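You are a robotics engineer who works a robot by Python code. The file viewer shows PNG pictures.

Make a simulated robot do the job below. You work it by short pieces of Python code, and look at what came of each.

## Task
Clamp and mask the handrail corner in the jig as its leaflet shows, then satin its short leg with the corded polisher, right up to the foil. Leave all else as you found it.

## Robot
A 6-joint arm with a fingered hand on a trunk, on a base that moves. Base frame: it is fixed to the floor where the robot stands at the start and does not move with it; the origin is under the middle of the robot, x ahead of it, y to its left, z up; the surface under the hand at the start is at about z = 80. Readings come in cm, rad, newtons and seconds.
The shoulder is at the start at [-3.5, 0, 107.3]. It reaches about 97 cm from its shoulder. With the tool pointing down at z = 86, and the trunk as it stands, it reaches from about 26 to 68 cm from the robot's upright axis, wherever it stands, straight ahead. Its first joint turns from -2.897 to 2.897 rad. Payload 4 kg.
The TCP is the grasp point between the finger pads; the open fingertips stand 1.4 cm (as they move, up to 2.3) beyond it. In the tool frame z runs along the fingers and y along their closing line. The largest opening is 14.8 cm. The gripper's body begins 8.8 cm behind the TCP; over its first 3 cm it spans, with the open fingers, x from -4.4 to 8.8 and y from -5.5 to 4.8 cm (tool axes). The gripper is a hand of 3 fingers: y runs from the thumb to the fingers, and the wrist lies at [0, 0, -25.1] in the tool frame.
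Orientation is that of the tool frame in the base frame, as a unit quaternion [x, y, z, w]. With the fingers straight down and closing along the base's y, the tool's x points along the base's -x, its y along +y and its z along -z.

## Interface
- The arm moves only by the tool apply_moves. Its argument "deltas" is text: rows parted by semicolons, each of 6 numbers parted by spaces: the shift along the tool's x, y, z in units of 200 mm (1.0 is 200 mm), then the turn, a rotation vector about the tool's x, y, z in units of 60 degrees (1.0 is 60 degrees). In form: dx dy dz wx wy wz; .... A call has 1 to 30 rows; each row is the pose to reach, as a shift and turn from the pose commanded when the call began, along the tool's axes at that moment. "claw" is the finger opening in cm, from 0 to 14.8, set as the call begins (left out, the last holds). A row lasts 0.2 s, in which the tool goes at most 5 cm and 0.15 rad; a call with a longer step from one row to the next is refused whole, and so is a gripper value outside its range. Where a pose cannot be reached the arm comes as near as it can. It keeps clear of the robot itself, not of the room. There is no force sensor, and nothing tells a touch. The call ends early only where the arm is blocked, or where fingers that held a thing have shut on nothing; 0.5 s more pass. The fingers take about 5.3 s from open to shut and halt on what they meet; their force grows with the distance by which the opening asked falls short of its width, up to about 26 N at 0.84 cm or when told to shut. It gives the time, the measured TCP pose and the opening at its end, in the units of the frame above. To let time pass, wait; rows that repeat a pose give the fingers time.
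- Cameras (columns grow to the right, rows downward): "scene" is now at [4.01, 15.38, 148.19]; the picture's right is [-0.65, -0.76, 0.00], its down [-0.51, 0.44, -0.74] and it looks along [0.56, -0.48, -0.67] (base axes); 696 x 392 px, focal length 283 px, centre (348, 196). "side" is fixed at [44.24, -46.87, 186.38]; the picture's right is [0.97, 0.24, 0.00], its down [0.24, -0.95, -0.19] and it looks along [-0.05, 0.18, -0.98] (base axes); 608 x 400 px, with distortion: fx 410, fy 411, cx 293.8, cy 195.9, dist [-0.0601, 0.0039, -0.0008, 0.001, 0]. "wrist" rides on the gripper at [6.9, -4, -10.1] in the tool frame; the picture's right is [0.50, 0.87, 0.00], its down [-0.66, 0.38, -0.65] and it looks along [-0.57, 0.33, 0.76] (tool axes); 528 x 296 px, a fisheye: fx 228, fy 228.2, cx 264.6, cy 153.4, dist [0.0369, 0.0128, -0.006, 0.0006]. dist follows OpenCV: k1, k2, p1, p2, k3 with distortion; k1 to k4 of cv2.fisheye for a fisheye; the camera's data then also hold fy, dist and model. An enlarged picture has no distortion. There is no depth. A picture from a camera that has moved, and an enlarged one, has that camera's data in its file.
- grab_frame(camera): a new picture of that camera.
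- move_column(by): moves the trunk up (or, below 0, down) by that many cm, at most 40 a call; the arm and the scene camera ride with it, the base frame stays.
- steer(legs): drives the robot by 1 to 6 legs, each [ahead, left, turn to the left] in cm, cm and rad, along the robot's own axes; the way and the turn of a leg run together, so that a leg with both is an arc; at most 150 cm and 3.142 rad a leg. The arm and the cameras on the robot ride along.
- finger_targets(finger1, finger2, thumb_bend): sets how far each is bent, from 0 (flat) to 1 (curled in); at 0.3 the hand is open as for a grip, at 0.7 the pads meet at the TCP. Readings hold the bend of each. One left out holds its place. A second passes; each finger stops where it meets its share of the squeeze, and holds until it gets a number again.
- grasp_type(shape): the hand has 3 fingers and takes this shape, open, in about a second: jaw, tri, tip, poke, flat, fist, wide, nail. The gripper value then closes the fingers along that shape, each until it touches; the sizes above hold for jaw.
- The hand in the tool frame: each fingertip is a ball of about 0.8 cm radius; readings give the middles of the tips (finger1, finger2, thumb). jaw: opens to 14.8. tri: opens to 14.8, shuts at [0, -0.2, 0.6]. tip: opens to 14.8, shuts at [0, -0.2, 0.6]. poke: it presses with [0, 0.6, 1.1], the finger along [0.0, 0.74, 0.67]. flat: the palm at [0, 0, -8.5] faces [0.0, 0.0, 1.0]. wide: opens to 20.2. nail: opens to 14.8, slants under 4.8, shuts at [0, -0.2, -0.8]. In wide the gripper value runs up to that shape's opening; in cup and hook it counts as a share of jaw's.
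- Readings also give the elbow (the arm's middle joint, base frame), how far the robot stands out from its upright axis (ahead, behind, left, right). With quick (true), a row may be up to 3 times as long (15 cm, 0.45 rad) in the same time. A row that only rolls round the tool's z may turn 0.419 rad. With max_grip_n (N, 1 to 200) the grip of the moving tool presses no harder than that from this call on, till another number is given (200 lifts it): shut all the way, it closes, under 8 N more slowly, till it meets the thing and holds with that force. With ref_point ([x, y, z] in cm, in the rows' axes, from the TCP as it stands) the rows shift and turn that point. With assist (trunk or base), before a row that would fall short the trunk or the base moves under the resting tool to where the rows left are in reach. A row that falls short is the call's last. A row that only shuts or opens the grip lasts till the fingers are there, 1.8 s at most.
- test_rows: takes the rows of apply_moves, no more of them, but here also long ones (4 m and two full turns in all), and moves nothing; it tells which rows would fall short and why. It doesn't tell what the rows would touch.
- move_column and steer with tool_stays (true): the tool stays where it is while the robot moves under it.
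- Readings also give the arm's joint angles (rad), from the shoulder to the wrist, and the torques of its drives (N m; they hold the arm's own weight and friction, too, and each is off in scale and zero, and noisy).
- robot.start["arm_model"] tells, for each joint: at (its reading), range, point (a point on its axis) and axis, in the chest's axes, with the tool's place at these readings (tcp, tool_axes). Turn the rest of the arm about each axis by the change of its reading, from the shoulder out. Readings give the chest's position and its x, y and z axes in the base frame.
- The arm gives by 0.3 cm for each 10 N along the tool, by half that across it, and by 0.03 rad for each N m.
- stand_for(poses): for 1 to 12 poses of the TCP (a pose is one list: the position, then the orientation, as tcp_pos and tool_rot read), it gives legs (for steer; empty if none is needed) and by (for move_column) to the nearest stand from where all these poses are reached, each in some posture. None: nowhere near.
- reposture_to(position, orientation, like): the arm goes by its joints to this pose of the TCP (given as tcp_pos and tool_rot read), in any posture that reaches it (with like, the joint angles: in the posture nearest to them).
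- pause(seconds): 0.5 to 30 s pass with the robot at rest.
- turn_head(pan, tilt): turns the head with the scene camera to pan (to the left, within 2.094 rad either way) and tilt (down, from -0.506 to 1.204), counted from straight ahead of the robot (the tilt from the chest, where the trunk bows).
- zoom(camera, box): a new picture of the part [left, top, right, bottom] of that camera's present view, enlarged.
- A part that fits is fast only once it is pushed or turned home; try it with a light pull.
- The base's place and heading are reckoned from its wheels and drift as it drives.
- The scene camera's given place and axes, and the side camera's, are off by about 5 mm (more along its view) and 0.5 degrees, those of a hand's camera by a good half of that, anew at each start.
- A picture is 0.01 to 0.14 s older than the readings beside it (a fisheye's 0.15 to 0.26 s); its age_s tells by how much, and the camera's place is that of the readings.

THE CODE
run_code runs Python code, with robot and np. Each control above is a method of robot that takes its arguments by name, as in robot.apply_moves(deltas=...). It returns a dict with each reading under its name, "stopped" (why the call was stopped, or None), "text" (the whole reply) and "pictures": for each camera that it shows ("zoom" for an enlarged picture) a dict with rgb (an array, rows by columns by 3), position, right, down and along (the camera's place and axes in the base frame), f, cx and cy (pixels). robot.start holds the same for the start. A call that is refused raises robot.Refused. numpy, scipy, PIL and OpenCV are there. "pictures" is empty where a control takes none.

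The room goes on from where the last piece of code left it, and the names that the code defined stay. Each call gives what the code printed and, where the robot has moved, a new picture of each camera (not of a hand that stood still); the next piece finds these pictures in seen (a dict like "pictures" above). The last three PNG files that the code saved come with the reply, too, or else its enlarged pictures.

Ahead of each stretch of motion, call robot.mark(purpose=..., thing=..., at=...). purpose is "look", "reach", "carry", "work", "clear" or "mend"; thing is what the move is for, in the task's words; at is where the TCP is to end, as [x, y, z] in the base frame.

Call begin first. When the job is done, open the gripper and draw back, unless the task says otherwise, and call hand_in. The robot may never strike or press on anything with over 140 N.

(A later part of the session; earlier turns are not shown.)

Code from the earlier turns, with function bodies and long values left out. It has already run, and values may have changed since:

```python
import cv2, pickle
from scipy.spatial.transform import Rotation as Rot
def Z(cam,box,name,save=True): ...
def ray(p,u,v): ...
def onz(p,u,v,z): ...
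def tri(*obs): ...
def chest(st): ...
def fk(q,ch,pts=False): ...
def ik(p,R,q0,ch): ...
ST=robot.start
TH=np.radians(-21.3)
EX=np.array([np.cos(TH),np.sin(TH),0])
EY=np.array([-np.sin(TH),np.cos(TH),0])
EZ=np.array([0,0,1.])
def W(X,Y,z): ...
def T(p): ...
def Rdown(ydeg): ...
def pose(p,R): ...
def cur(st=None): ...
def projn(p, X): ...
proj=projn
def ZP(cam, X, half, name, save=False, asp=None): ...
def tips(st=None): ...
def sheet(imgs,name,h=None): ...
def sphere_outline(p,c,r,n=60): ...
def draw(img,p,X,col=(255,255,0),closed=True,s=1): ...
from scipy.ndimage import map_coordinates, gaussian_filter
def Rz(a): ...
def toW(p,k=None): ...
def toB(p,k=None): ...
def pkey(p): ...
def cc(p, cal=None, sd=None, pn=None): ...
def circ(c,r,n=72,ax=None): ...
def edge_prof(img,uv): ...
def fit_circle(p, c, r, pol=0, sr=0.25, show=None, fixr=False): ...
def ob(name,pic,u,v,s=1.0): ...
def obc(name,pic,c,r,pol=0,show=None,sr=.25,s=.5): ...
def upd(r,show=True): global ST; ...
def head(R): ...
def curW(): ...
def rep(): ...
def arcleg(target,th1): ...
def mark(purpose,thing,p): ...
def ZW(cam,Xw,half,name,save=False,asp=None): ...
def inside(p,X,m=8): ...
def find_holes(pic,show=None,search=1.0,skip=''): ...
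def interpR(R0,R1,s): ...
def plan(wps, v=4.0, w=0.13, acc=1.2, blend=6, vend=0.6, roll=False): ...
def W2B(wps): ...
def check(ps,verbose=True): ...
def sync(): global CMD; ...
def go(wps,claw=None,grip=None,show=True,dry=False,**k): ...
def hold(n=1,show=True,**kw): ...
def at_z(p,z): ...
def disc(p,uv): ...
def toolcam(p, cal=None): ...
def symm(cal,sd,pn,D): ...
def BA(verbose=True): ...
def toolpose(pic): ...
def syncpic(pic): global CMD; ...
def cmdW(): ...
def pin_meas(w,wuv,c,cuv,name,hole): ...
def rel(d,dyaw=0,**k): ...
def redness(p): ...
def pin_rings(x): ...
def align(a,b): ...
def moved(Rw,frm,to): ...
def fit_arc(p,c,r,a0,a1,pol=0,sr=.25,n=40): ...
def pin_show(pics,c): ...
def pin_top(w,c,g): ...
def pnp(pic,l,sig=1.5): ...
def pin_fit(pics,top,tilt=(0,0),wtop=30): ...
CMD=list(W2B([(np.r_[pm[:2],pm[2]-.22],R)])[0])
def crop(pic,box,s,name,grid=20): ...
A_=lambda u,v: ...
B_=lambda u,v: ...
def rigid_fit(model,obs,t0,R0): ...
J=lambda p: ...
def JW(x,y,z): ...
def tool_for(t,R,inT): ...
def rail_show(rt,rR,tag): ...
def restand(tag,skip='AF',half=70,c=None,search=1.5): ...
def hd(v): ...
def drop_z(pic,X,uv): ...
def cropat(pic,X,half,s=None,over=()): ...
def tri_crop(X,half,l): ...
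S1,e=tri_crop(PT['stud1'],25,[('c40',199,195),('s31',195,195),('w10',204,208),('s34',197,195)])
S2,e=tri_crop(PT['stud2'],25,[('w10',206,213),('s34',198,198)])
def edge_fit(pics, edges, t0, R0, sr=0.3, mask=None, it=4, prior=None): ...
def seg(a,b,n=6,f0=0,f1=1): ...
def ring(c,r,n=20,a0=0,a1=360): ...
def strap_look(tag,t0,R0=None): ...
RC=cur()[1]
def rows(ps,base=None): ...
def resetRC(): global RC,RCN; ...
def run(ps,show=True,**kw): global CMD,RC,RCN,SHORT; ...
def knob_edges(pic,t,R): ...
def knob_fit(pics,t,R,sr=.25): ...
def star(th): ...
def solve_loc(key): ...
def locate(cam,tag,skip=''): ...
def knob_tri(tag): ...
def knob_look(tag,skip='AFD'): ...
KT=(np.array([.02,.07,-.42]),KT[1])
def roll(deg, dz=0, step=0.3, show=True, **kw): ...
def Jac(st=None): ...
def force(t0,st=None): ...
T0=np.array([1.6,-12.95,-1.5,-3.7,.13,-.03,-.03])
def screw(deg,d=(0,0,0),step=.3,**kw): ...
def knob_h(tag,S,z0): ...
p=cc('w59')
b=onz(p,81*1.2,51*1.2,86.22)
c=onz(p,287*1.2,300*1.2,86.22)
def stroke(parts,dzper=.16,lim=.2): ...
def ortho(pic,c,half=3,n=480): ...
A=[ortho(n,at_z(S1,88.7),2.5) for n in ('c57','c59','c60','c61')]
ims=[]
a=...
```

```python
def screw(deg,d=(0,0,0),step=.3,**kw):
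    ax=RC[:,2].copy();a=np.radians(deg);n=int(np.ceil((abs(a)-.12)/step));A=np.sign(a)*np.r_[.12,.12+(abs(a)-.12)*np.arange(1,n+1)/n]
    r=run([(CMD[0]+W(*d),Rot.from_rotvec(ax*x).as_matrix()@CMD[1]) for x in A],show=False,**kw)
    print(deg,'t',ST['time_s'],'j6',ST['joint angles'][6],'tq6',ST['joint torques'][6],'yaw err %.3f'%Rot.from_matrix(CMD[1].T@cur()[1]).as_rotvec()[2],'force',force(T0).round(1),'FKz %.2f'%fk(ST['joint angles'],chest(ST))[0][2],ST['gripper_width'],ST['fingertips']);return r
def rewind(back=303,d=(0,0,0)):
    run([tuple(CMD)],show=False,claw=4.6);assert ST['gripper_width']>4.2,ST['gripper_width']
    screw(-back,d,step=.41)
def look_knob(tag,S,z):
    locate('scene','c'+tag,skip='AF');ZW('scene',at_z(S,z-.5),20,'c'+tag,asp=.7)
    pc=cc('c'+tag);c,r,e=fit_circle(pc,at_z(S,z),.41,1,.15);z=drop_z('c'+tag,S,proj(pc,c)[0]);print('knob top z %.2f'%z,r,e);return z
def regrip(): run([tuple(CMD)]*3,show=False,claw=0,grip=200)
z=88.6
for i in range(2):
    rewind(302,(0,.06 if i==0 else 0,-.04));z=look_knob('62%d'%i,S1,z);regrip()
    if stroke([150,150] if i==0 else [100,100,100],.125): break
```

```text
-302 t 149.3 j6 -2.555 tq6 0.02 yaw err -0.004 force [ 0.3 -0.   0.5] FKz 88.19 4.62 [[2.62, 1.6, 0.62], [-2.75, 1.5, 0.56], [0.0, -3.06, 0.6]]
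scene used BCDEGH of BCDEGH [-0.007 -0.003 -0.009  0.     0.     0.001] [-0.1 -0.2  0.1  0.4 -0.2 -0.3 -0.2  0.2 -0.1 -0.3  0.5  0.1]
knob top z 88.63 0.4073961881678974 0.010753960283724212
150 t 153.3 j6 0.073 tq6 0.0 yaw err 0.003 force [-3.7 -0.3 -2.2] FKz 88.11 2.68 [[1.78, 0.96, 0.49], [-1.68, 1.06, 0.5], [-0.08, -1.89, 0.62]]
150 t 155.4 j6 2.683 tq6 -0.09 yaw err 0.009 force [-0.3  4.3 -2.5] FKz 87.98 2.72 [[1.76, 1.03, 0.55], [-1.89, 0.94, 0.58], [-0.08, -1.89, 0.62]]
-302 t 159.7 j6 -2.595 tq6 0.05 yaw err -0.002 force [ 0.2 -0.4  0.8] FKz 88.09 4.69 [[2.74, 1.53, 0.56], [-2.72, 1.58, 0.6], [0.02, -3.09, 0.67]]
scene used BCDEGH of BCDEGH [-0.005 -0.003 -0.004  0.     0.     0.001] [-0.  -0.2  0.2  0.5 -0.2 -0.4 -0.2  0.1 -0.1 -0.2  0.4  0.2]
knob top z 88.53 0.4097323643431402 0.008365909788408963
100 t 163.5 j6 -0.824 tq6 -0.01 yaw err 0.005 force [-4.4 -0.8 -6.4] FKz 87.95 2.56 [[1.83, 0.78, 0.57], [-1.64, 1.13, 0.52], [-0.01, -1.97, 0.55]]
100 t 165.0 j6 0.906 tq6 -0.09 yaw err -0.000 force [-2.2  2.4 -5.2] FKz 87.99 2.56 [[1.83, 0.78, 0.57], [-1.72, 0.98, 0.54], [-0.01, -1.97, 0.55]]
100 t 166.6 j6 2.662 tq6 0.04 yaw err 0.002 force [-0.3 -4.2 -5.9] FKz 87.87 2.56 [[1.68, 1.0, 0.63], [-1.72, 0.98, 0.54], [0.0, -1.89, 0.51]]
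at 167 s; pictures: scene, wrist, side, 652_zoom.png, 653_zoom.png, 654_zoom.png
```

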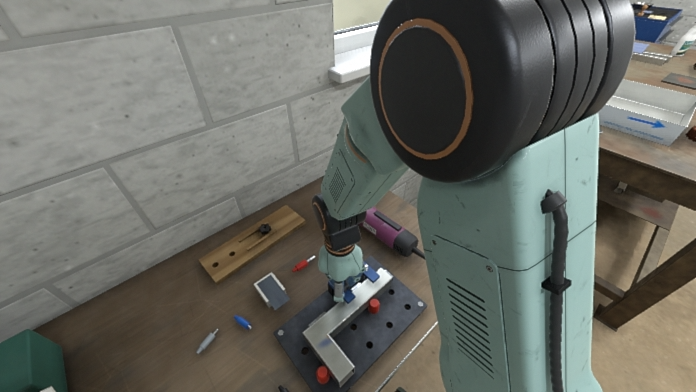

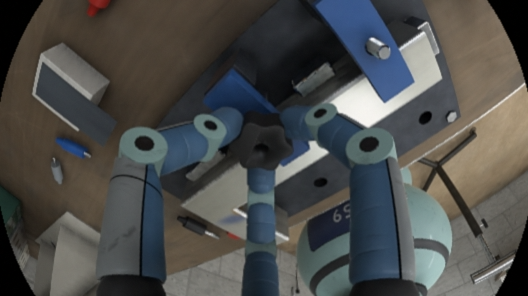

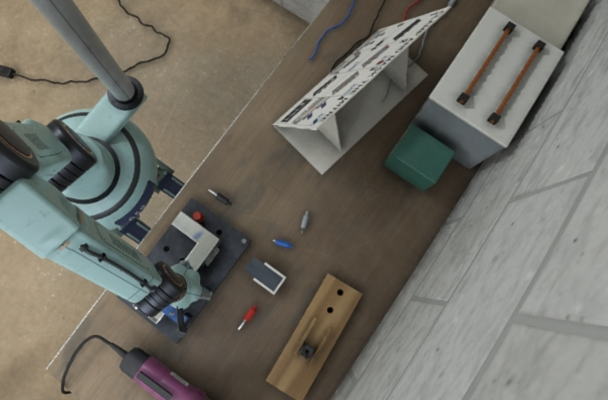

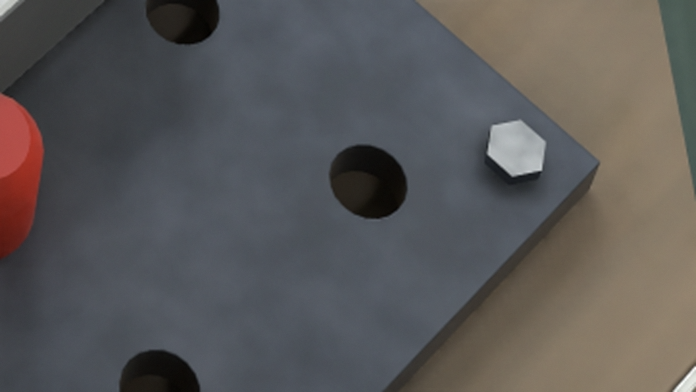

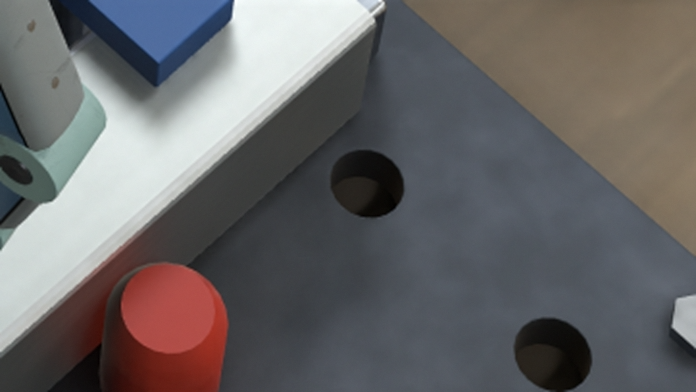

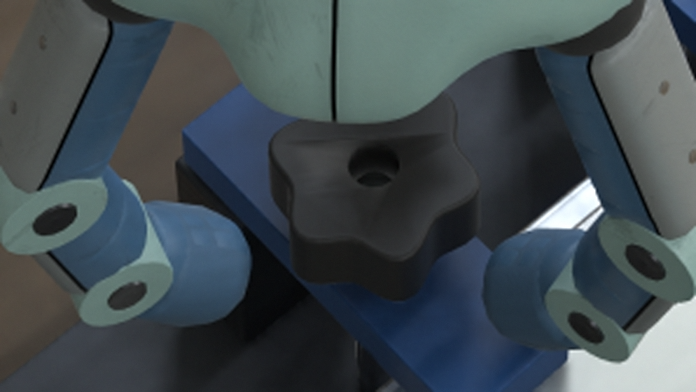

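```python
for i in range(3):
    rewind(303,(0,-.02 if i==0 else 0,.2 if i==0 else 0));z=look_knob('63%d'%i,S1,z-.1);regrip()
    if stroke([100,100,100] if i==0 else [75,75,75,75],.125): break
ZW('wrist',curW()[0]-[0,0,.6],90,'w63',True)
```

```text
-303 t 171.6 j6 -2.635 tq6 -0.06 yaw err -0.001 force [ 0.2 -0.1  0.3] FKz 88.10 4.72 [[2.71, 1.57, 0.6], [-2.57, 1.43, 0.62], [0.01, -3.1, 0.6]]
scene used BCDEGH of BCDEGH [-0.006 -0.004 -0.011  0.     0.     0.001] [-0.1 -0.1  0.2  0.5 -0.2 -0.4 -0.2  0.1 -0.1 -0.2  0.5  0.1]
knob top z 88.40 0.4056455841616328 0.01340484111609812
100 t 175.3 j6 -0.892 tq6 0.0 yaw err 0.003 force [-1.7 -3.  -5.5] FKz 88.00 2.75 [[1.91, 0.97, 0.53], [-1.58, 1.04, 0.47], [0.06, -1.82, 0.51]]
100 t 176.9 j6 0.862 tq6 0.03 yaw err -0.000 force [-3.8  2.7 -3.4] FKz 88.01 2.74 [[1.71, 1.15, 0.49], [-1.65, 0.96, 0.49], [0.06, -1.82, 0.51]]
100 t 178.6 j6 2.601 tq6 0.29 yaw err -0.008 force [-1.8  4.4 -2.8] FKz 87.91 2.72 [[2.12, 0.75, 0.49], [-1.41, 1.42, 0.49], [0.0, -1.82, 0.36]]
at 179 s; pictures: scene, wrist, side, w63.png
```

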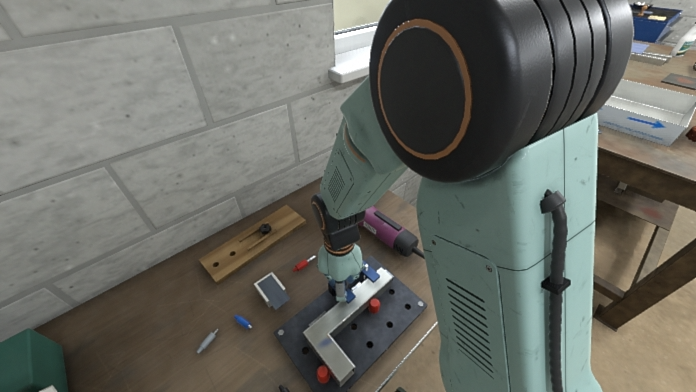

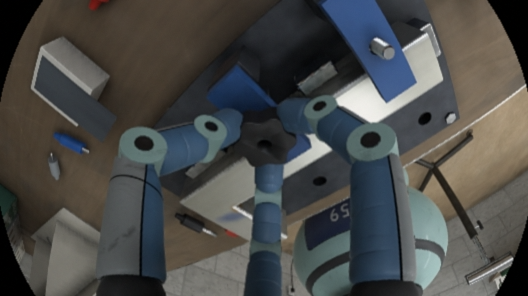

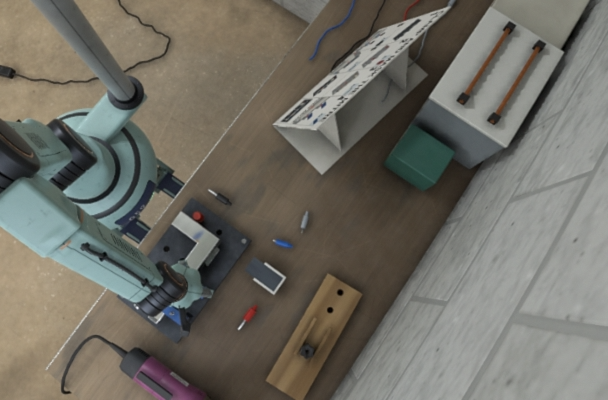

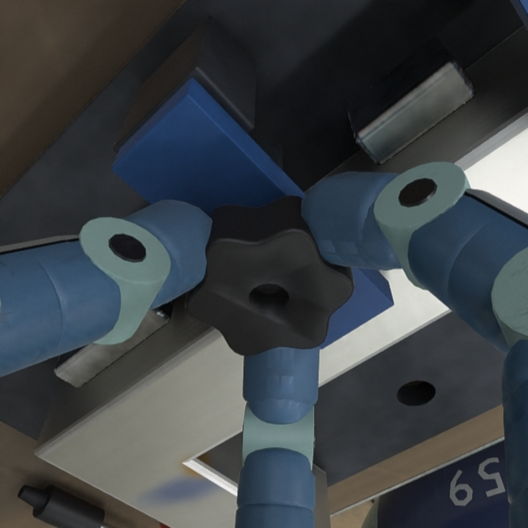

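```python
def knob_angle(pic):
    t,R=toolpose(pic);best=None
    p=cc(pic);g=gaussian_filter(p['rgb'].astype(float),(1,1,0));th=np.radians(np.arange(0,360,5.));S=star(th)
    pt=toolcam(pic);c,r,e=fit_circle(pt,[0,.05,-.42],.41,1,.3)
    out=[]
    for a in np.arange(-30,30,6):
        with contextlib.redirect_stdout(io.StringIO()):
            kt,kR=knob_fit([pic],t+R@c,Rz(np.radians(a))@R@KT[1],.15)
        E=knob_edges(pic,kt,kR);A=np.array([x for x,y in E]);B=np.array([y for x,y in E]);ua,ub=proj(p,kt+A@kR.T),proj(p,kt+B@kR.T);d=ub-ua;nn=np.c_[-d[:,1],d[:,0]];nn/=np.linalg.norm(nn,axis=1)[:,None]
        s=np.clip(np.linalg.norm(edge_prof(g,ua+2*nn)-edge_prof(g,ua-2*nn),axis=1),0,15).mean()-50*(1-kR[2,2]);out.append((s,kt,kR))
    s,kt,kR=max(out,key=lambda o:o[0]);kt,kR=knob_fit([pic],kt,kR,.1);print('lobe mod 60: %.1f'%(hd(kR[:,0])%60),'lag %.1f'%((hd(kR[:,0])-head(R))%60-30));return kt,kR
import contextlib,io
knob_angle('w63')
screw(20,step=.12)
ZW('wrist',curW()[0]-[0,0,.6],90,'w64');knob_angle('w64')
```

```text
median res 0.003
median res 0.003
knob top [ 39.459 -44.174  88.478] axis [0.017 0.002 1.   ] lobe -123.10696297797301 hub end [ 39.424 -44.177  86.479]
lobe mod 60: 56.9 lag 9.5
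20 t 179.7 j6 2.941 tq6 0.56 yaw err -0.015 force [ 0.2  2.2 -3.2] FKz 87.96 2.72 [[2.12, 0.75, 0.49], [-1.41, 1.42, 0.49], [0.0, -1.82, 0.36]]
median res 0.003
median res 0.003
knob top [ 39.55  -44.148  88.578] axis [ 0.006 -0.006  1.   ] lobe -139.56579631438368 hub end [ 39.539 -44.136  86.578]
lobe mod 60: 40.4 lag 12.7
at 180 s; pictures: scene, wrist, side, fit.png
```

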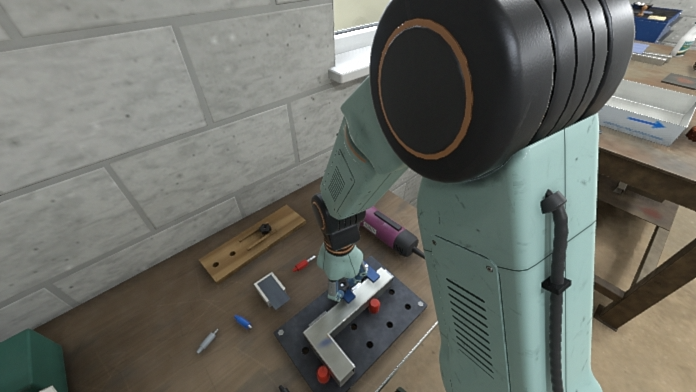

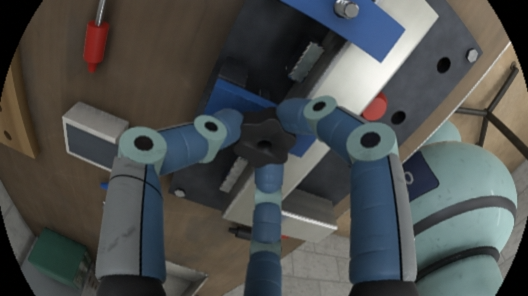

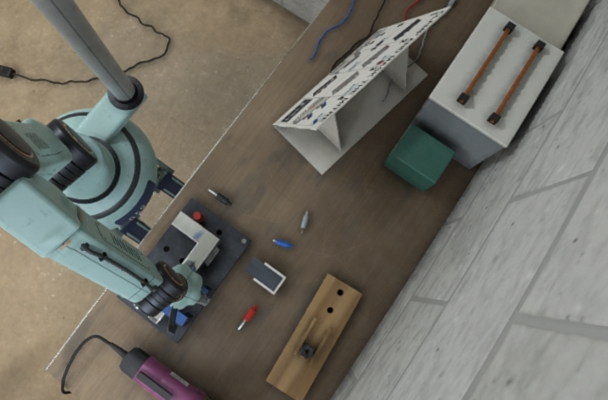

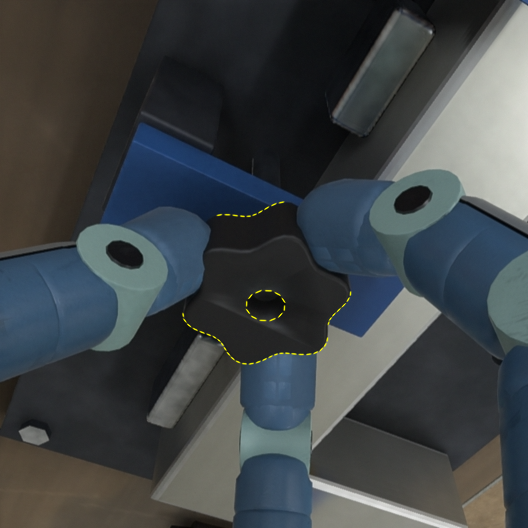

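```python
rewind(133.6,(0,0,-.02));regrip()
last=None
for i in range(6):
    screw(25 if i==0 else 14,step=.12)
    ZW('wrist',curW()[0]-[0,0,.6],90,'w65')
    with contextlib.redirect_stdout(io.StringIO()): kt,kR=knob_angle('w65')
    a=hd(kR[:,0])%60;d=((40.4 if last is None else last)-a+15)%60-15;last=a;print('   lobe',round(a,1),'turned',round(d,1))
    if SHORT or ST['joint torques'][6]>1.3 or (i>0 and d<5): break
```

```text
-133.6 t 182.7 j6 0.607 tq6 -0.03 yaw err -0.000 force [-0.3 -0.1  2.2] FKz 88.07 4.72 [[2.71, 1.48, 0.63], [-2.62, 1.53, 0.47], [-0.02, -3.1, 0.65]]
25 t 185.7 j6 1.014 tq6 0.57 yaw err -0.021 force [-10.7  -1.2   0.2] FKz 87.96 2.57 [[2.21, 0.44, 0.47], [-1.09, 1.4, 0.38], [-0.03, -1.98, 0.46]]
   lobe 40.1 turned 0.3
14 t 186.8 j6 1.269 tq6 0.88 yaw err -0.026 force [-10.1   1.8   2.2] FKz 87.99 2.62 [[2.11, 0.6, 0.53], [-1.34, 1.46, 0.39], [-0.03, -1.98, 0.46]]
   lobe 26.8 turned 13.3
14 t 187.9 j6 1.506 tq6 0.99 yaw err -0.035 force [-6.8  0.9 -2. ] FKz 88.02 2.62 [[2.11, 0.6, 0.53], [-1.31, 1.54, 0.55], [-0.03, -1.98, 0.46]]
   lobe 12.4 turned 14.4
14 t 189.0 j6 1.752 tq6 1.07 yaw err -0.042 force [-5.7  5.1  0. ] FKz 87.99 2.59 [[2.11, 0.53, 0.52], [-1.2, 1.59, 0.38], [-0.03, -1.98, 0.46]]
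   lobe 5.1 turned 7.3
14 t 190.1 j6 2.007 tq6 0.53 yaw err -0.018 force [ 7.7 -2.3 -4.4] FKz 87.83 2.52 [[1.64, 0.08, 0.45], [-1.25, 1.98, 0.43], [0.01, -1.92, 0.49]]
   lobe 44.9 turned 20.2
14 t 191.2 j6 2.25 tq6 0.44 yaw err -0.014 force [ 7.4 -2.  -8. ] FKz 87.75 2.48 [[1.57, -0.13, 0.28], [-0.88, 2.33, 0.37], [0.03, -1.62, 0.36]]
   lobe 3.8 turned 41.0
at 191 s; pictures: scene, wrist, side, fit.png
```

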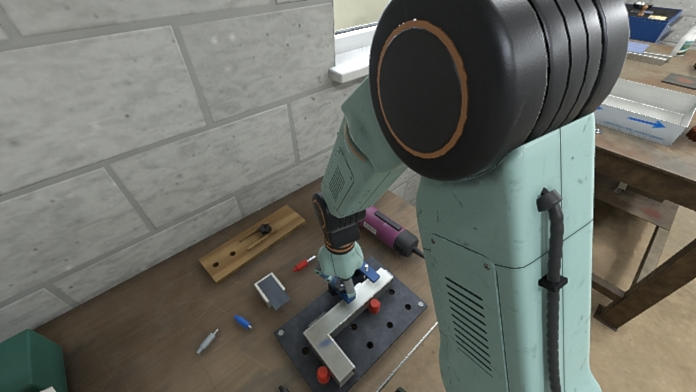

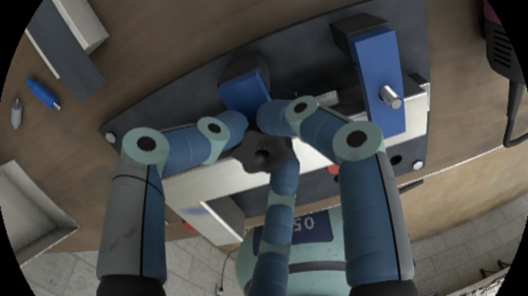

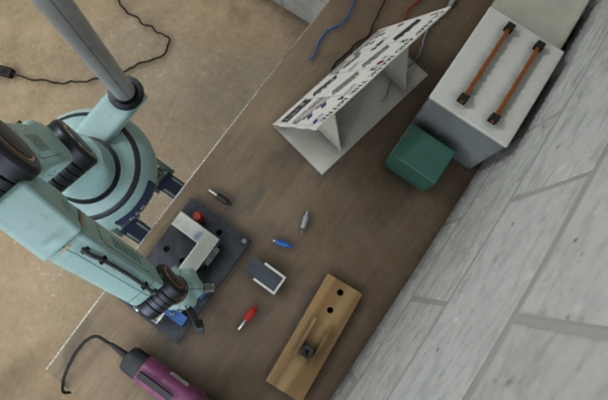

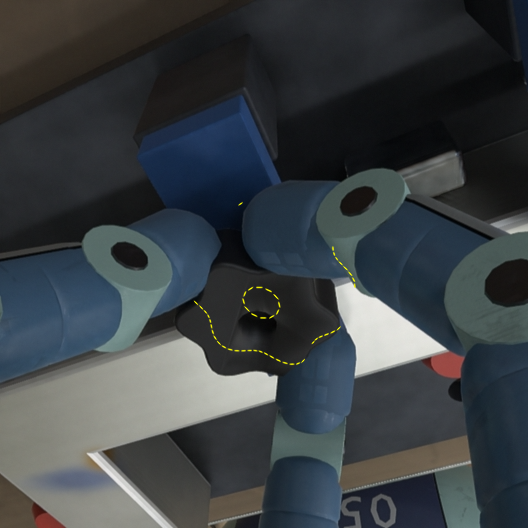

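```python
p=cc('c47');L=np.array([onz(p,*uv,83.6) for uv in ((111,298),(141,339),(209,331),(235,285),(206,251),(143,257))]);c=L.mean(0);la=np.degrees(np.angle(np.mean([np.exp(6j*np.radians(hd(l-c))) for l in L])))/6;print(T(c),la)
print('ribs',[T(onz(p,*uv,82.6)) for uv in ((283,311),(298,321))],[T(onz(cc('w47'),*uv,82.6)) for uv in ((190,74),(168,97))])
hk=(la+30+30)%60-30;print(hk)
mark('clear','first star knob',at_z(S1,92))
run([tuple(CMD)],claw=4.6);assert ST['gripper_width']>4.2
sync();p,R=cmdW();g=c
mark('reach','second star knob',at_z(g,83.9))
a=at_z(p,92);b=at_z(g,89.8);h0=head(R)
go([(a,R),((a+b)/2,Rdown((h0+hk)/2)),(b,Rdown(hk-3)),(at_z(g,86.8),Rdown(hk))],blend=[1.8,4,1.5],w=.147,claw=4.2)
ZW('wrist',at_z(g,83.5),70,'w66');ZW('side',(S1+S2)/2,45,'s66',True)
t,R=toolpose('w66');kt,kR=knob_fit(['w66'],at_z(g,83.6),Rz(TH+np.radians(la)),.4);print(R.T@(kt-t))
```

```text
[ 70.843 -40.735  83.6  ] -1.2293033304648724
ribs [array([ 69.016, -43.065,  82.6  ]), array([ 68.392, -43.195,  82.6  ])] [array([ 73.822, -42.756,  82.6  ]), array([ 73.147, -42.793,  82.6  ])]
28.770696669535127
t 192.5 stopped None | TCP(table) [ 39.503 -44.221  88.08 ] head -144.5 z-axis [ 0.  0. -1.] meas-cmd [0.016 0.084 0.006] rot err [ 0.003 -0.006  0.002] w 4.7
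  tips [[2.8, 1.52, 0.64], [-2.55, 1.68, 0.59], [-0.01, -3.13, 0.61]] bend [0.57, 0.58, 0.57]
  q [0.183, 0.157, 0.0, 2.313, 0.065, 0.506, 2.269] tq [1.67, -12.53, -1.44, -3.63, 0.13, 0.04, -0.07] chest [-11.79, -35.07, 107.68] base [-5.92, -37.3, -0.385]
rows 28 max err 0.00 qmin [ 0.034  0.074  0.     1.018  0.006  0.526 -0.555] qmax [0.185 0.838 0.    2.311 0.061 1.149 2.275] qend [ 0.034  0.838  0.     1.028  0.006  1.106 -0.555]
t 198.6 stopped None | TCP(table) [ 70.887 -41.109  86.94 ] head 29.0 z-axis [ 0.001 -0.004 -1.   ] meas-cmd [ 0.045 -0.374  0.14 ] rot err [ 0.002 -0.004 -0.005] w 4.15
  tips [[2.43, 1.32, 0.62], [-2.42, 1.46, 0.62], [0.02, -2.87, 0.6]] bend [0.59, 0.59, 0.59]
  q [0.04, 0.843, 0.0, 1.018, 0.003, 1.112, -0.564] tq [1.39, -25.23, -1.47, -6.33, 0.17, 0.17, 0.03] chest [-11.79, -35.08, 107.68] base [-5.92, -37.31, -0.385]
median res 0.005
median res 0.005
knob top [ 70.738 -40.571  83.931] axis [ 0.006 -0.007  1.   ] lobe -2.6448861646096637 hub end [ 70.726 -40.557  81.931]
[0.603 0.038 3.152]
at 199 s; pictures: scene, wrist, side, s66.png, fit.png
```

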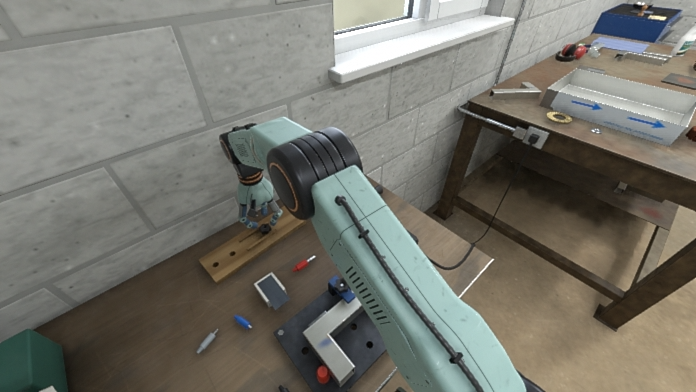

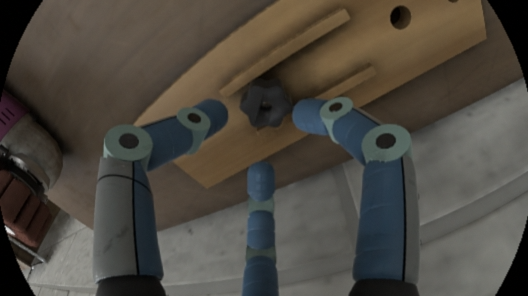

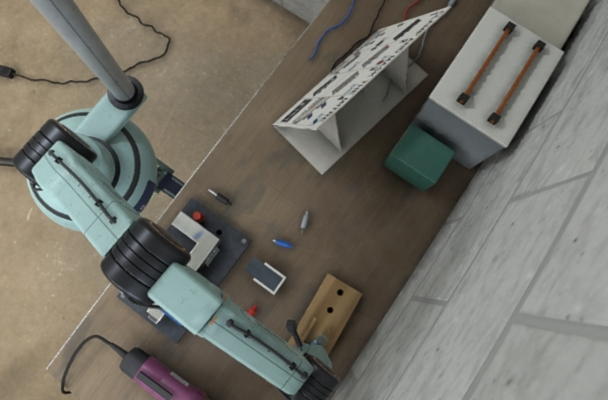

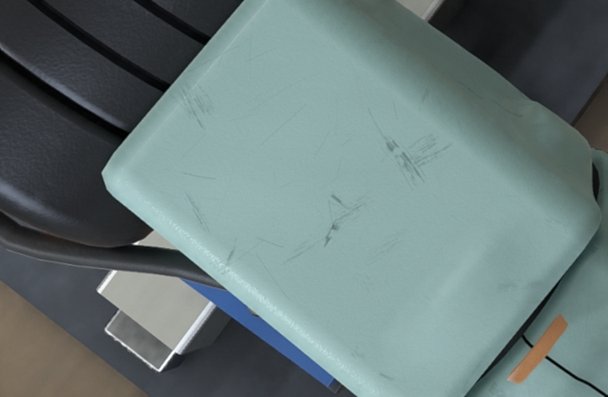

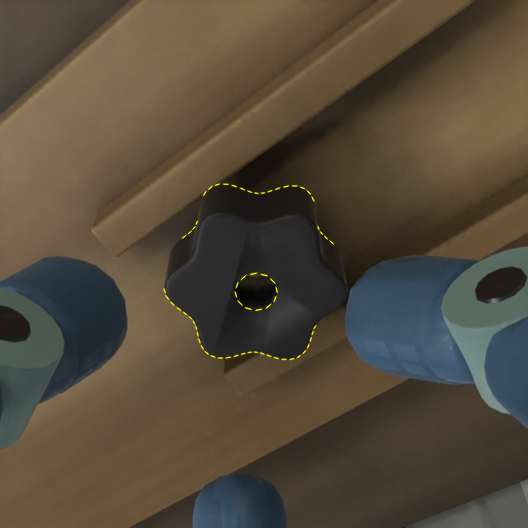

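```python
sync();p,R=cmdW();g=p+R@[.43,.12,0]
go([(at_z(g,85.3),Rdown(27.5)),(at_z(g,83.95),Rdown(27.5))],v=1.2,blend=.5)
ZW('wrist',at_z(g,83.3),65,'w67');t,R=toolpose('w67');kt,kR=knob_fit(['w67'],t-[0,0,.35],Rz(TH+np.radians(-2.6)),.35);e=R.T@(kt-t);print(e)
assert np.hypot(*e[:2])<.35
run([(CMD[0]-[0,0,d],CMD[1]) for d in (0,.08,.16,.16,.16)],claw=0,grip=18)
ZW('wrist',at_z(g,83.3),65,'w68');t,R=toolpose('w68');kt,kR=knob_fit(['w68'],t,Rz(TH+np.radians(-2.6)),.35);e=R.T@(kt-t);print(e,R.T@kR[:,2])
```

```text
rows 4 max err 0.00 qmin [ 0.033  0.843  0.     1.029  0.003  1.056 -0.552] qmax [ 0.036  0.874  0.     1.042  0.006  1.099 -0.532] qend [ 0.033  0.874  0.     1.042  0.006  1.056 -0.532]
t 199.7 stopped None | TCP(table) [ 70.845 -40.557  84.03 ] head 27.6 z-axis [ 0.005  0.002 -1.   ] meas-cmd [0.061 0.118 0.08 ] rot err [-0.006 -0.    -0.001] w 4.15
  tips [[2.43, 1.32, 0.62], [-2.42, 1.46, 0.62], [0.02, -2.87, 0.6]] bend [0.59, 0.59, 0.59]
  q [0.033, 0.878, 0.0, 1.038, 0.01, 1.051, -0.536] tq [2.36, -24.53, -1.17, -5.9, 0.2, 0.12, -0.1] chest [-11.79, -35.07, 107.68] base [-5.92, -37.3, -0.385]
median res 0.007
median res 0.006
knob top [ 70.735 -40.667  83.726] axis [-0.019 -0.01   1.   ] lobe -2.23164522830046 hub end [ 70.773 -40.648  81.726]
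[ 0.134 -0.235  0.208]
t 201.9 stopped None | TCP(table) [ 70.881 -40.651  83.8  ] head 27.6 z-axis [ 0.005  0.002 -1.   ] meas-cmd [0.097 0.025 0.01 ] rot err [-0.006 -0.    -0.001] w 3.09
  tips [[1.76, 0.89, 0.48], [-1.7, 0.89, 0.49], [-0.02, -2.3, 0.34]] bend [0.65, 0.64, 0.6]
  q [0.035, 0.88, 0.0, 1.038, 0.01, 1.049, -0.536] tq [2.3, -23.06, -1.29, -4.61, -0.09, 0.48, -0.02] chest [-11.79, -35.06, 107.68] base [-5.92, -37.3, -0.385]
median res 0.012
median res 0.007
knob top [ 70.746 -40.669  83.958] axis [-0.033 -0.041  0.999] lobe -3.065236508000658 hub end [ 70.811 -40.587  81.96 ]
[ 0.103 -0.328 -0.034] [-0.021 -0.04  -0.999]
at 202 s; pictures: scene, wrist, side, fit.png
```

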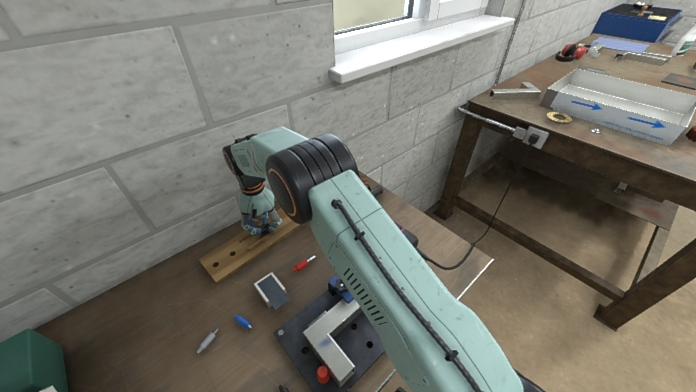

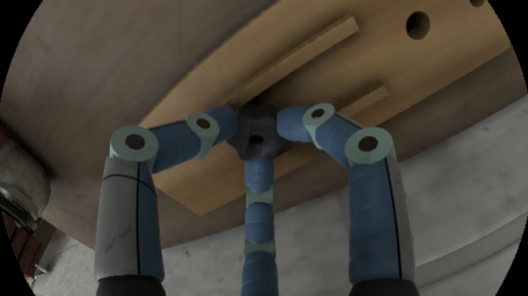

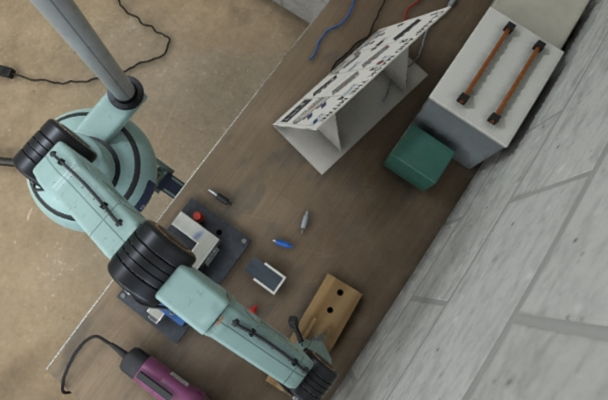

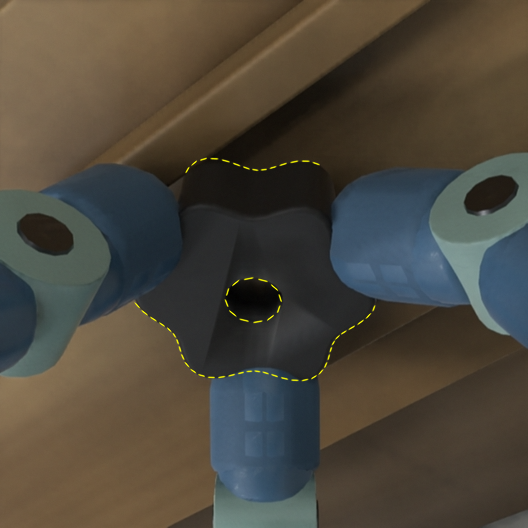

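```python
KT=(e,R.T@kR);sync();p,R=cmdW()
mark('carry','second star knob onto its stud',at_z(S2,88.8))
RE=Rdown(134);pE=at_z(S2,90.6)-RE@KT[0]
a=at_z(p,90);b=at_z(pE,92.3)
go([(a,Rdown(34)),((a+b)/2+[0,0,1],Rdown(84)),(b,RE),(pE,RE)],v=3.3,w=.145,acc=.7,vend=.4,blend=[3,4,.8])
kt,kR=knob_look('69',skip='AFB');print(T(S2))
```

```text
rows 23 max err 0.00 qmin [ 0.034  0.112  0.     1.027  0.007  0.612 -2.839] qmax [ 0.398  0.87   0.     2.234  0.114  1.131 -0.542] qend [ 0.396  0.143  0.     2.234  0.114  0.612 -2.839]
t 206.8 stopped None | TCP(table) [ 39.242 -51.446  90.5  ] head 133.7 z-axis [-0.004 -0.005 -1.   ] meas-cmd [-0.104  0.37  -0.066] rot err [0.001 0.006 0.005] w 3.06
  tips [[1.76, 0.89, 0.48], [-1.7, 0.89, 0.49], [0.07, -2.19, 0.36]] bend [0.65, 0.64, 0.61]
  q [0.386, 0.145, 0.0, 2.239, 0.099, 0.604, -2.812] tq [2.42, -13.18, -1.43, -4.18, 0.11, 0.02, -0.01] chest [-11.79, -35.08, 107.68] base [-5.92, -37.3, -0.385]
wrist used CEGH of CEGH [-0.035  0.171  0.093 -0.002 -0.001 -0.   ] [-0.2 -0.  -0.1  0.2 -0.1 -0.7  0.2  0.6]
scene used BCDEGH of BCDEGH [-0.009 -0.003 -0.008 -0.     0.     0.001] [-0.  -0.  -0.2  0.1 -0.1 -0.2 -0.1  0.1 -0.  -0.2  0.5  0.3]
median res 0.004
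median res 0.004
knob top [ 39.47  -51.677  90.715] axis [ 0.034 -0.021  0.999] lobe 103.36772088258843 hub end [ 39.401 -51.635  88.717]
tri [ 39.439 -51.601  90.574] [0.07, 0.07] r 0.39787404488933076 in tool [ 0.088 -0.212  0.135] TCP [ 39.357 -51.386  90.709]
[ 39.5   -52.123  87.783]
at 207 s; pictures: scene, wrist, side, fit.png
```

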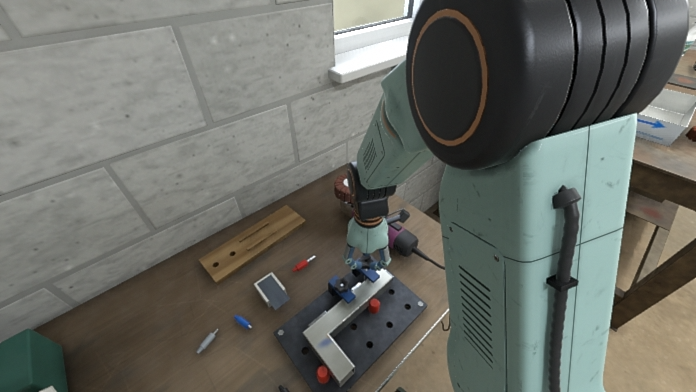

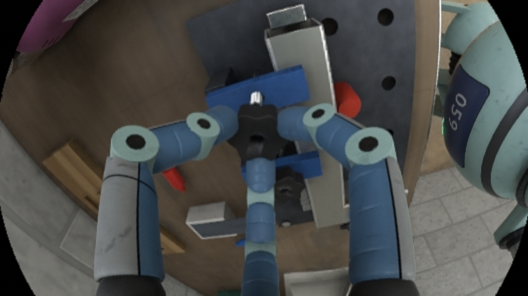

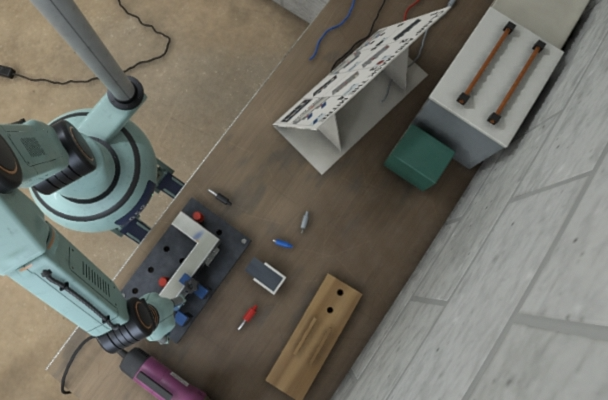

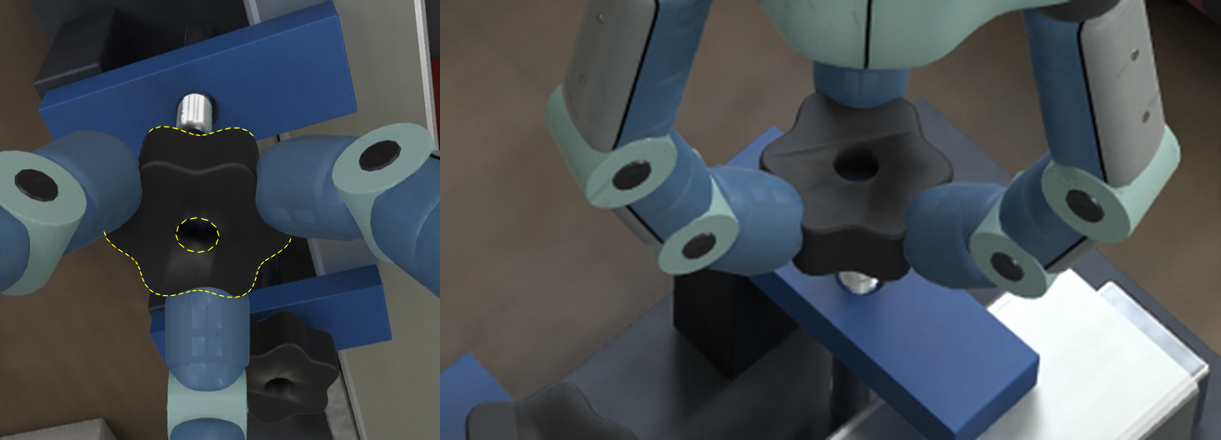

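```python
KT=(np.array([.1,-.27,.05]),KT[1]);kt=W(39.45,-51.63,90.63)
sync();go([moved(Rz(np.radians(-2))@align(kR[:,2],EZ),kt,S2+W(0,.04,2.3))],v=.5,w=.025)
kt,kR=knob_look('70',skip='AFB');print(T(S2))
```

```text
rows 3 max err 0.00 qmin [ 0.385  0.138  0.     2.25   0.098  0.542 -2.8  ] qmax [ 0.388  0.139  0.     2.269  0.099  0.585 -2.779] qend [ 0.388  0.138  0.     2.269  0.098  0.542 -2.779]
t 207.7 stopped None | TCP(table) [ 39.191 -52.002  89.89 ] head 131.9 z-axis [ 0.029 -0.024 -0.999] meas-cmd [-0.112 -0.108 -0.052] rot err [-0.002 -0.001 -0.002] w 3.06
  tips [[1.76, 0.89, 0.48], [-1.7, 0.89, 0.49], [0.07, -2.19, 0.36]] bend [0.65, 0.64, 0.61]
  q [0.393, 0.143, 0.0, 2.269, 0.103, 0.539, -2.791] tq [2.16, -13.25, -1.55, -3.76, 0.18, -0.03, -0.04] chest [-11.79, -35.08, 107.68] base [-5.92, -37.3, -0.385]
wrist used CEGH of CDEGH [-0.031  0.095  0.095 -0.003  0.002 -0.003] [ 0.3  0.1  0.5 -0.2 -0.7 -0.1 -0.   0.2]
scene used BCDEGH of BCDEGH [-0.008 -0.004 -0.011  0.     0.     0.001] [-0.1 -0.1 -0.   0.5 -0.1 -0.4 -0.2  0.1 -0.1 -0.3  0.6  0.2]
median res 0.004
median res 0.005
knob top [ 39.4   -52.017  90.098] axis [0.004 0.002 1.   ] lobe 101.77805467590697 hub end [ 39.391 -52.021  88.098]
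tri [ 39.373 -51.996  90.047] [0.04, 0.04] r 0.401131116301721 in tool [ 0.128 -0.256  0.032] TCP [ 39.297 -51.719  90.071]
[ 39.5   -52.123  87.783]
at 208 s; pictures: scene, wrist, side, fit.png
```

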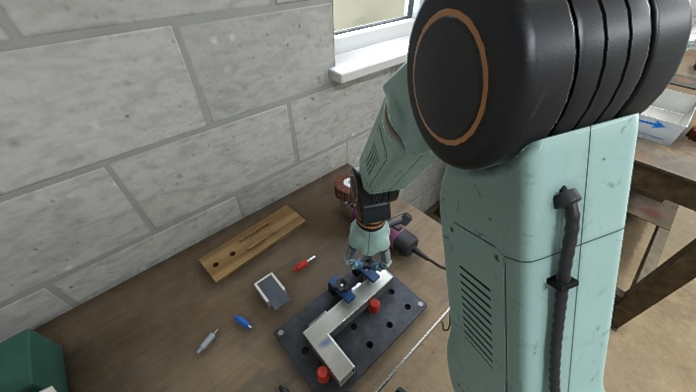

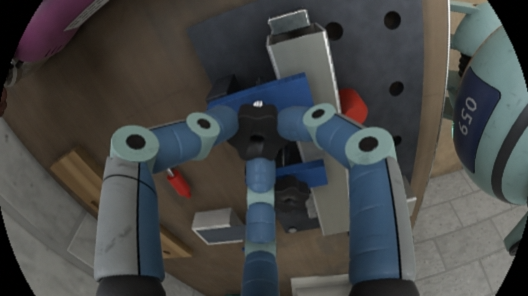

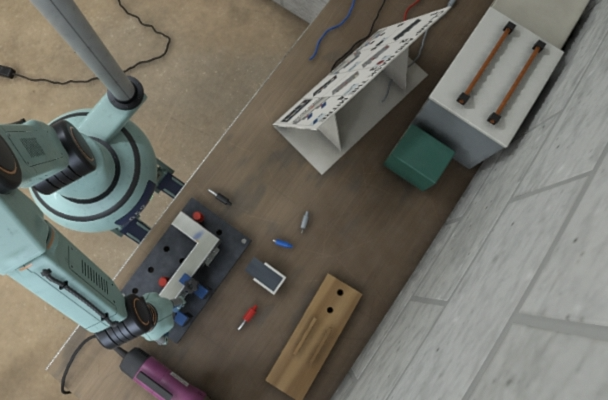

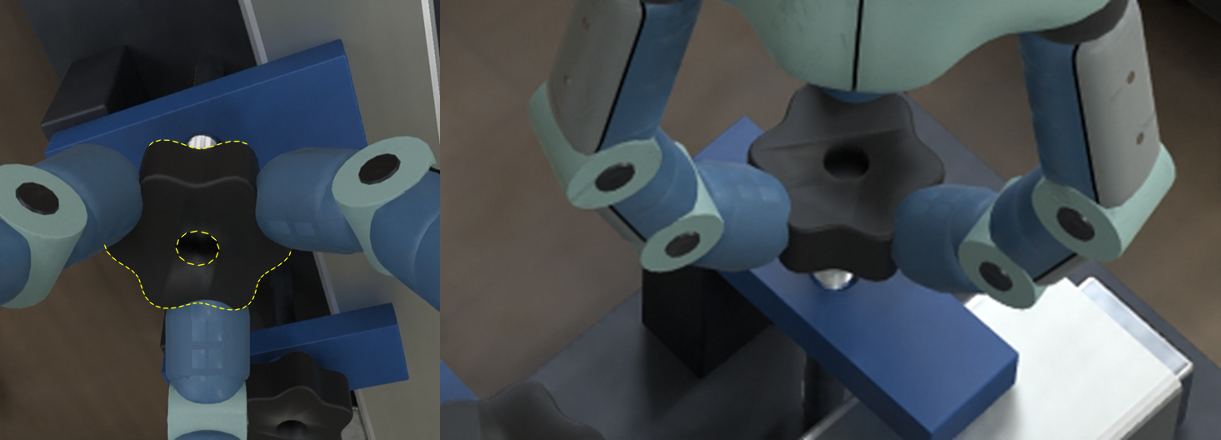

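```python
T0=np.array([2.25,-13.5,-1.5,-3.95,.14,0,-.03])
sync();p,R=cmdW();go([(p+W(.11,-.11,-.1),R),(p+W(.11,-.12,-.72),R)],v=.3,blend=.02);F=force(T0);print(F)
if F[2]<4: rel((0,0,-.68),v=.3);print(force(T0))
kt,kR=knob_look('71',skip='AFB');print(T(S2))
```

```text
rows 3 max err 0.00 qmin [ 0.394  0.146  0.     2.267  0.105  0.522 -2.798] qmax [ 0.395  0.159  0.     2.27   0.108  0.538 -2.795] qend [ 0.394  0.159  0.     2.27   0.108  0.522 -2.798]
t 208.6 stopped None | TCP(table) [ 39.282 -51.988  89.07 ] head 131.7 z-axis [ 0.027 -0.025 -0.999] meas-cmd [-0.019  0.134 -0.1  ] rot err [-0.     0.002  0.002] w 3.05
  tips [[1.63, 0.98, 0.45], [-1.7, 0.99, 0.51], [0.07, -2.19, 0.36]] bend [0.64, 0.64, 0.61]
  q [0.391, 0.164, 0.0, 2.269, 0.106, 0.518, -2.794] tq [2.3, -13.48, -1.7, -4.02, -0.09, -0.24, 0.02] chest [-11.78, -35.07, 107.68] base [-5.92, -37.3, -0.385]
[-0.137  1.439  0.656]
rows 3 max err 0.00 qmin [ 0.393  0.164  0.     2.271  0.109  0.502 -2.802] qmax [ 0.394  0.175  0.     2.274  0.112  0.515 -2.8  ] qend [ 0.393  0.175  0.     2.274  0.112  0.502 -2.802]
t 209.4 stopped None | TCP(table) [ 39.306 -51.968  88.85 ] head 132.0 z-axis [ 0.033 -0.027 -0.999] meas-cmd [0.005 0.154 0.36 ] rot err [ 0.004 -0.001 -0.002] w 3.12
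  tips [[1.63, 0.98, 0.45], [-1.7, 0.99, 0.51], [0.07, -2.19, 0.36]] bend [0.65, 0.64, 0.61]
  q [0.391, 0.169, 0.0, 2.271, 0.11, 0.508, -2.798] tq [3.62, -10.14, -1.51, -2.22, -0.1, -0.03, -0.02] chest [-11.79, -35.03, 107.69] base [-5.92, -37.3, -0.385]
[0.783 2.686 8.688]
wrist used CEGH of CEGH [ 0.064  0.024  0.084 -0.002 -0.002  0.002] [-0.3  0.4  0.1  0.2 -0.8 -0.2  0.9 -0.2]
scene used BCDEGH of BCDEGH [-0.003 -0.002 -0.008  0.     0.     0.001] [-0.1 -0.1  0.1  0.5 -0.1 -0.5 -0.3  0.1 -0.2 -0.   0.5  0. ]
median res 0.006
median res 0.006
knob top [ 39.496 -52.129  88.94 ] axis [ 0.01  -0.005  1.   ] lobe 101.90685341944251 hub end [ 39.476 -52.118  86.94 ]
tri [ 39.522 -52.069  88.853] [0.0, 0.0] r 0.40218428663182604 in tool [ 0.034 -0.192  0.038] TCP [ 39.418 -51.902  88.884]
[ 39.5   -52.123  87.783]
at 209 s; pictures: scene, wrist, side, fit.png
```

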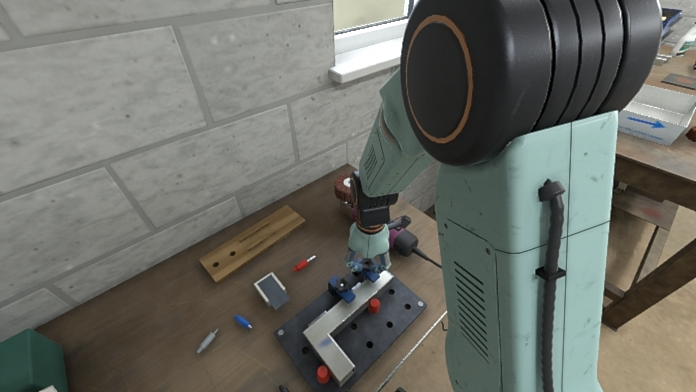

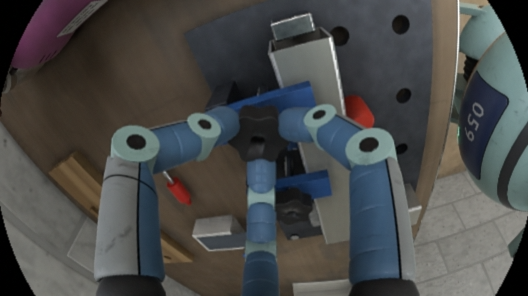

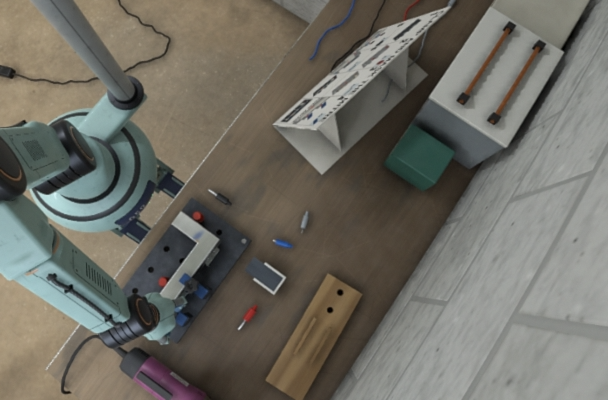

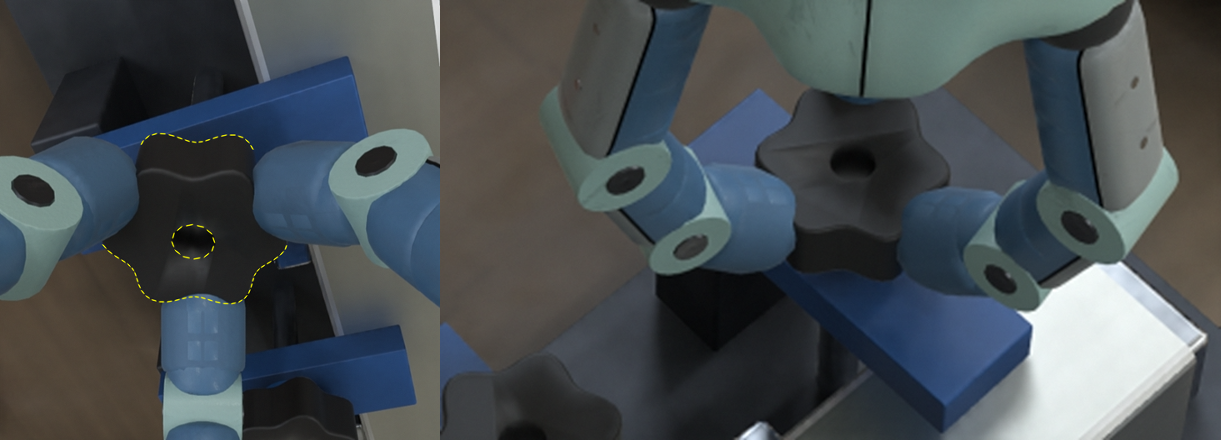

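```python
mark('work','second star knob, screw it down',at_z(S2,88))
p,R=cmdW();c=p+R@[.06,-.21,0];n=36;A=np.radians(306)
ps=W2B([(c+Rz(-A*i/n)@(p-c)+[0,0,-.1*i/n],Rz(-A*i/n)@R) for i in range(1,n+1)]);e,Q=check(ps);assert e<.05
run(ps[:18]);print(force(T0));assert not SHORT and np.linalg.norm(force(T0))<22
run(ps[18:]);print(force(T0));assert not SHORT
ZW('wrist',curW()[0]-[0,0,.6],70,'w72');t,R=toolpose('w72');kt,kR=knob_fit(['w72'],t+R@KT[0],R@KT[1],.3);print(R.T@(kt-t))
```

```text
rows 36 max err 0.00 qmin [ 0.373  0.178  0.     2.201  0.045  0.505 -2.638] qmax [0.437 0.219 0.    2.27  0.21  0.607 2.441] qend [0.423 0.183 0.    2.27  0.191 0.513 2.441]
t 213.4 stopped None | TCP(table) [ 39.613 -52.15   88.77 ] head -21.3 z-axis [-0.037  0.009 -0.999] meas-cmd [0.042 0.301 0.33 ] rot err [-0.     0.     0.003] w 3.22
  tips [[1.7, 1.05, 0.56], [-1.56, 0.99, 0.53], [0.07, -2.19, 0.36]] bend [0.64, 0.65, 0.61]
  q [0.398, 0.213, 0.0, 2.201, 0.103, 0.609, -0.126] tq [4.11, -10.01, -1.52, -1.15, -0.72, -0.13, -0.07] chest [-11.78, -35.02, 107.68] base [-5.92, -37.31, -0.385]
[2.975 5.043 9.351]
t 217.4 stopped None | TCP(table) [ 39.223 -52.14   88.57 ] head -174.0 z-axis [ 0.04   0.011 -0.999] meas-cmd [0.041 0.14  0.18 ] rot err [ 0.003 -0.002 -0.003] w 3.26
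  tips [[1.65, 1.01, 0.41], [-1.7, 0.87, 0.5], [0.07, -2.19, 0.36]] bend [0.65, 0.64, 0.6]
  q [0.421, 0.178, 0.0, 2.267, 0.19, 0.518, 2.442] tq [3.57, -10.57, -1.6, -2.29, -0.03, -0.29, -0.03] chest [-11.8, -35.05, 107.68] base [-5.92, -37.31, -0.385]
[0.15  2.407 8.383]
median res 0.005
median res 0.004
knob top [ 39.543 -52.22   88.83 ] axis [-0.004 -0.014  1.   ] lobe 154.09848733818006 hub end [ 39.551 -52.193  86.83 ]
[ 0.074 -0.286 -0.112]
at 217 s; pictures: scene, wrist, side, fit.png
```

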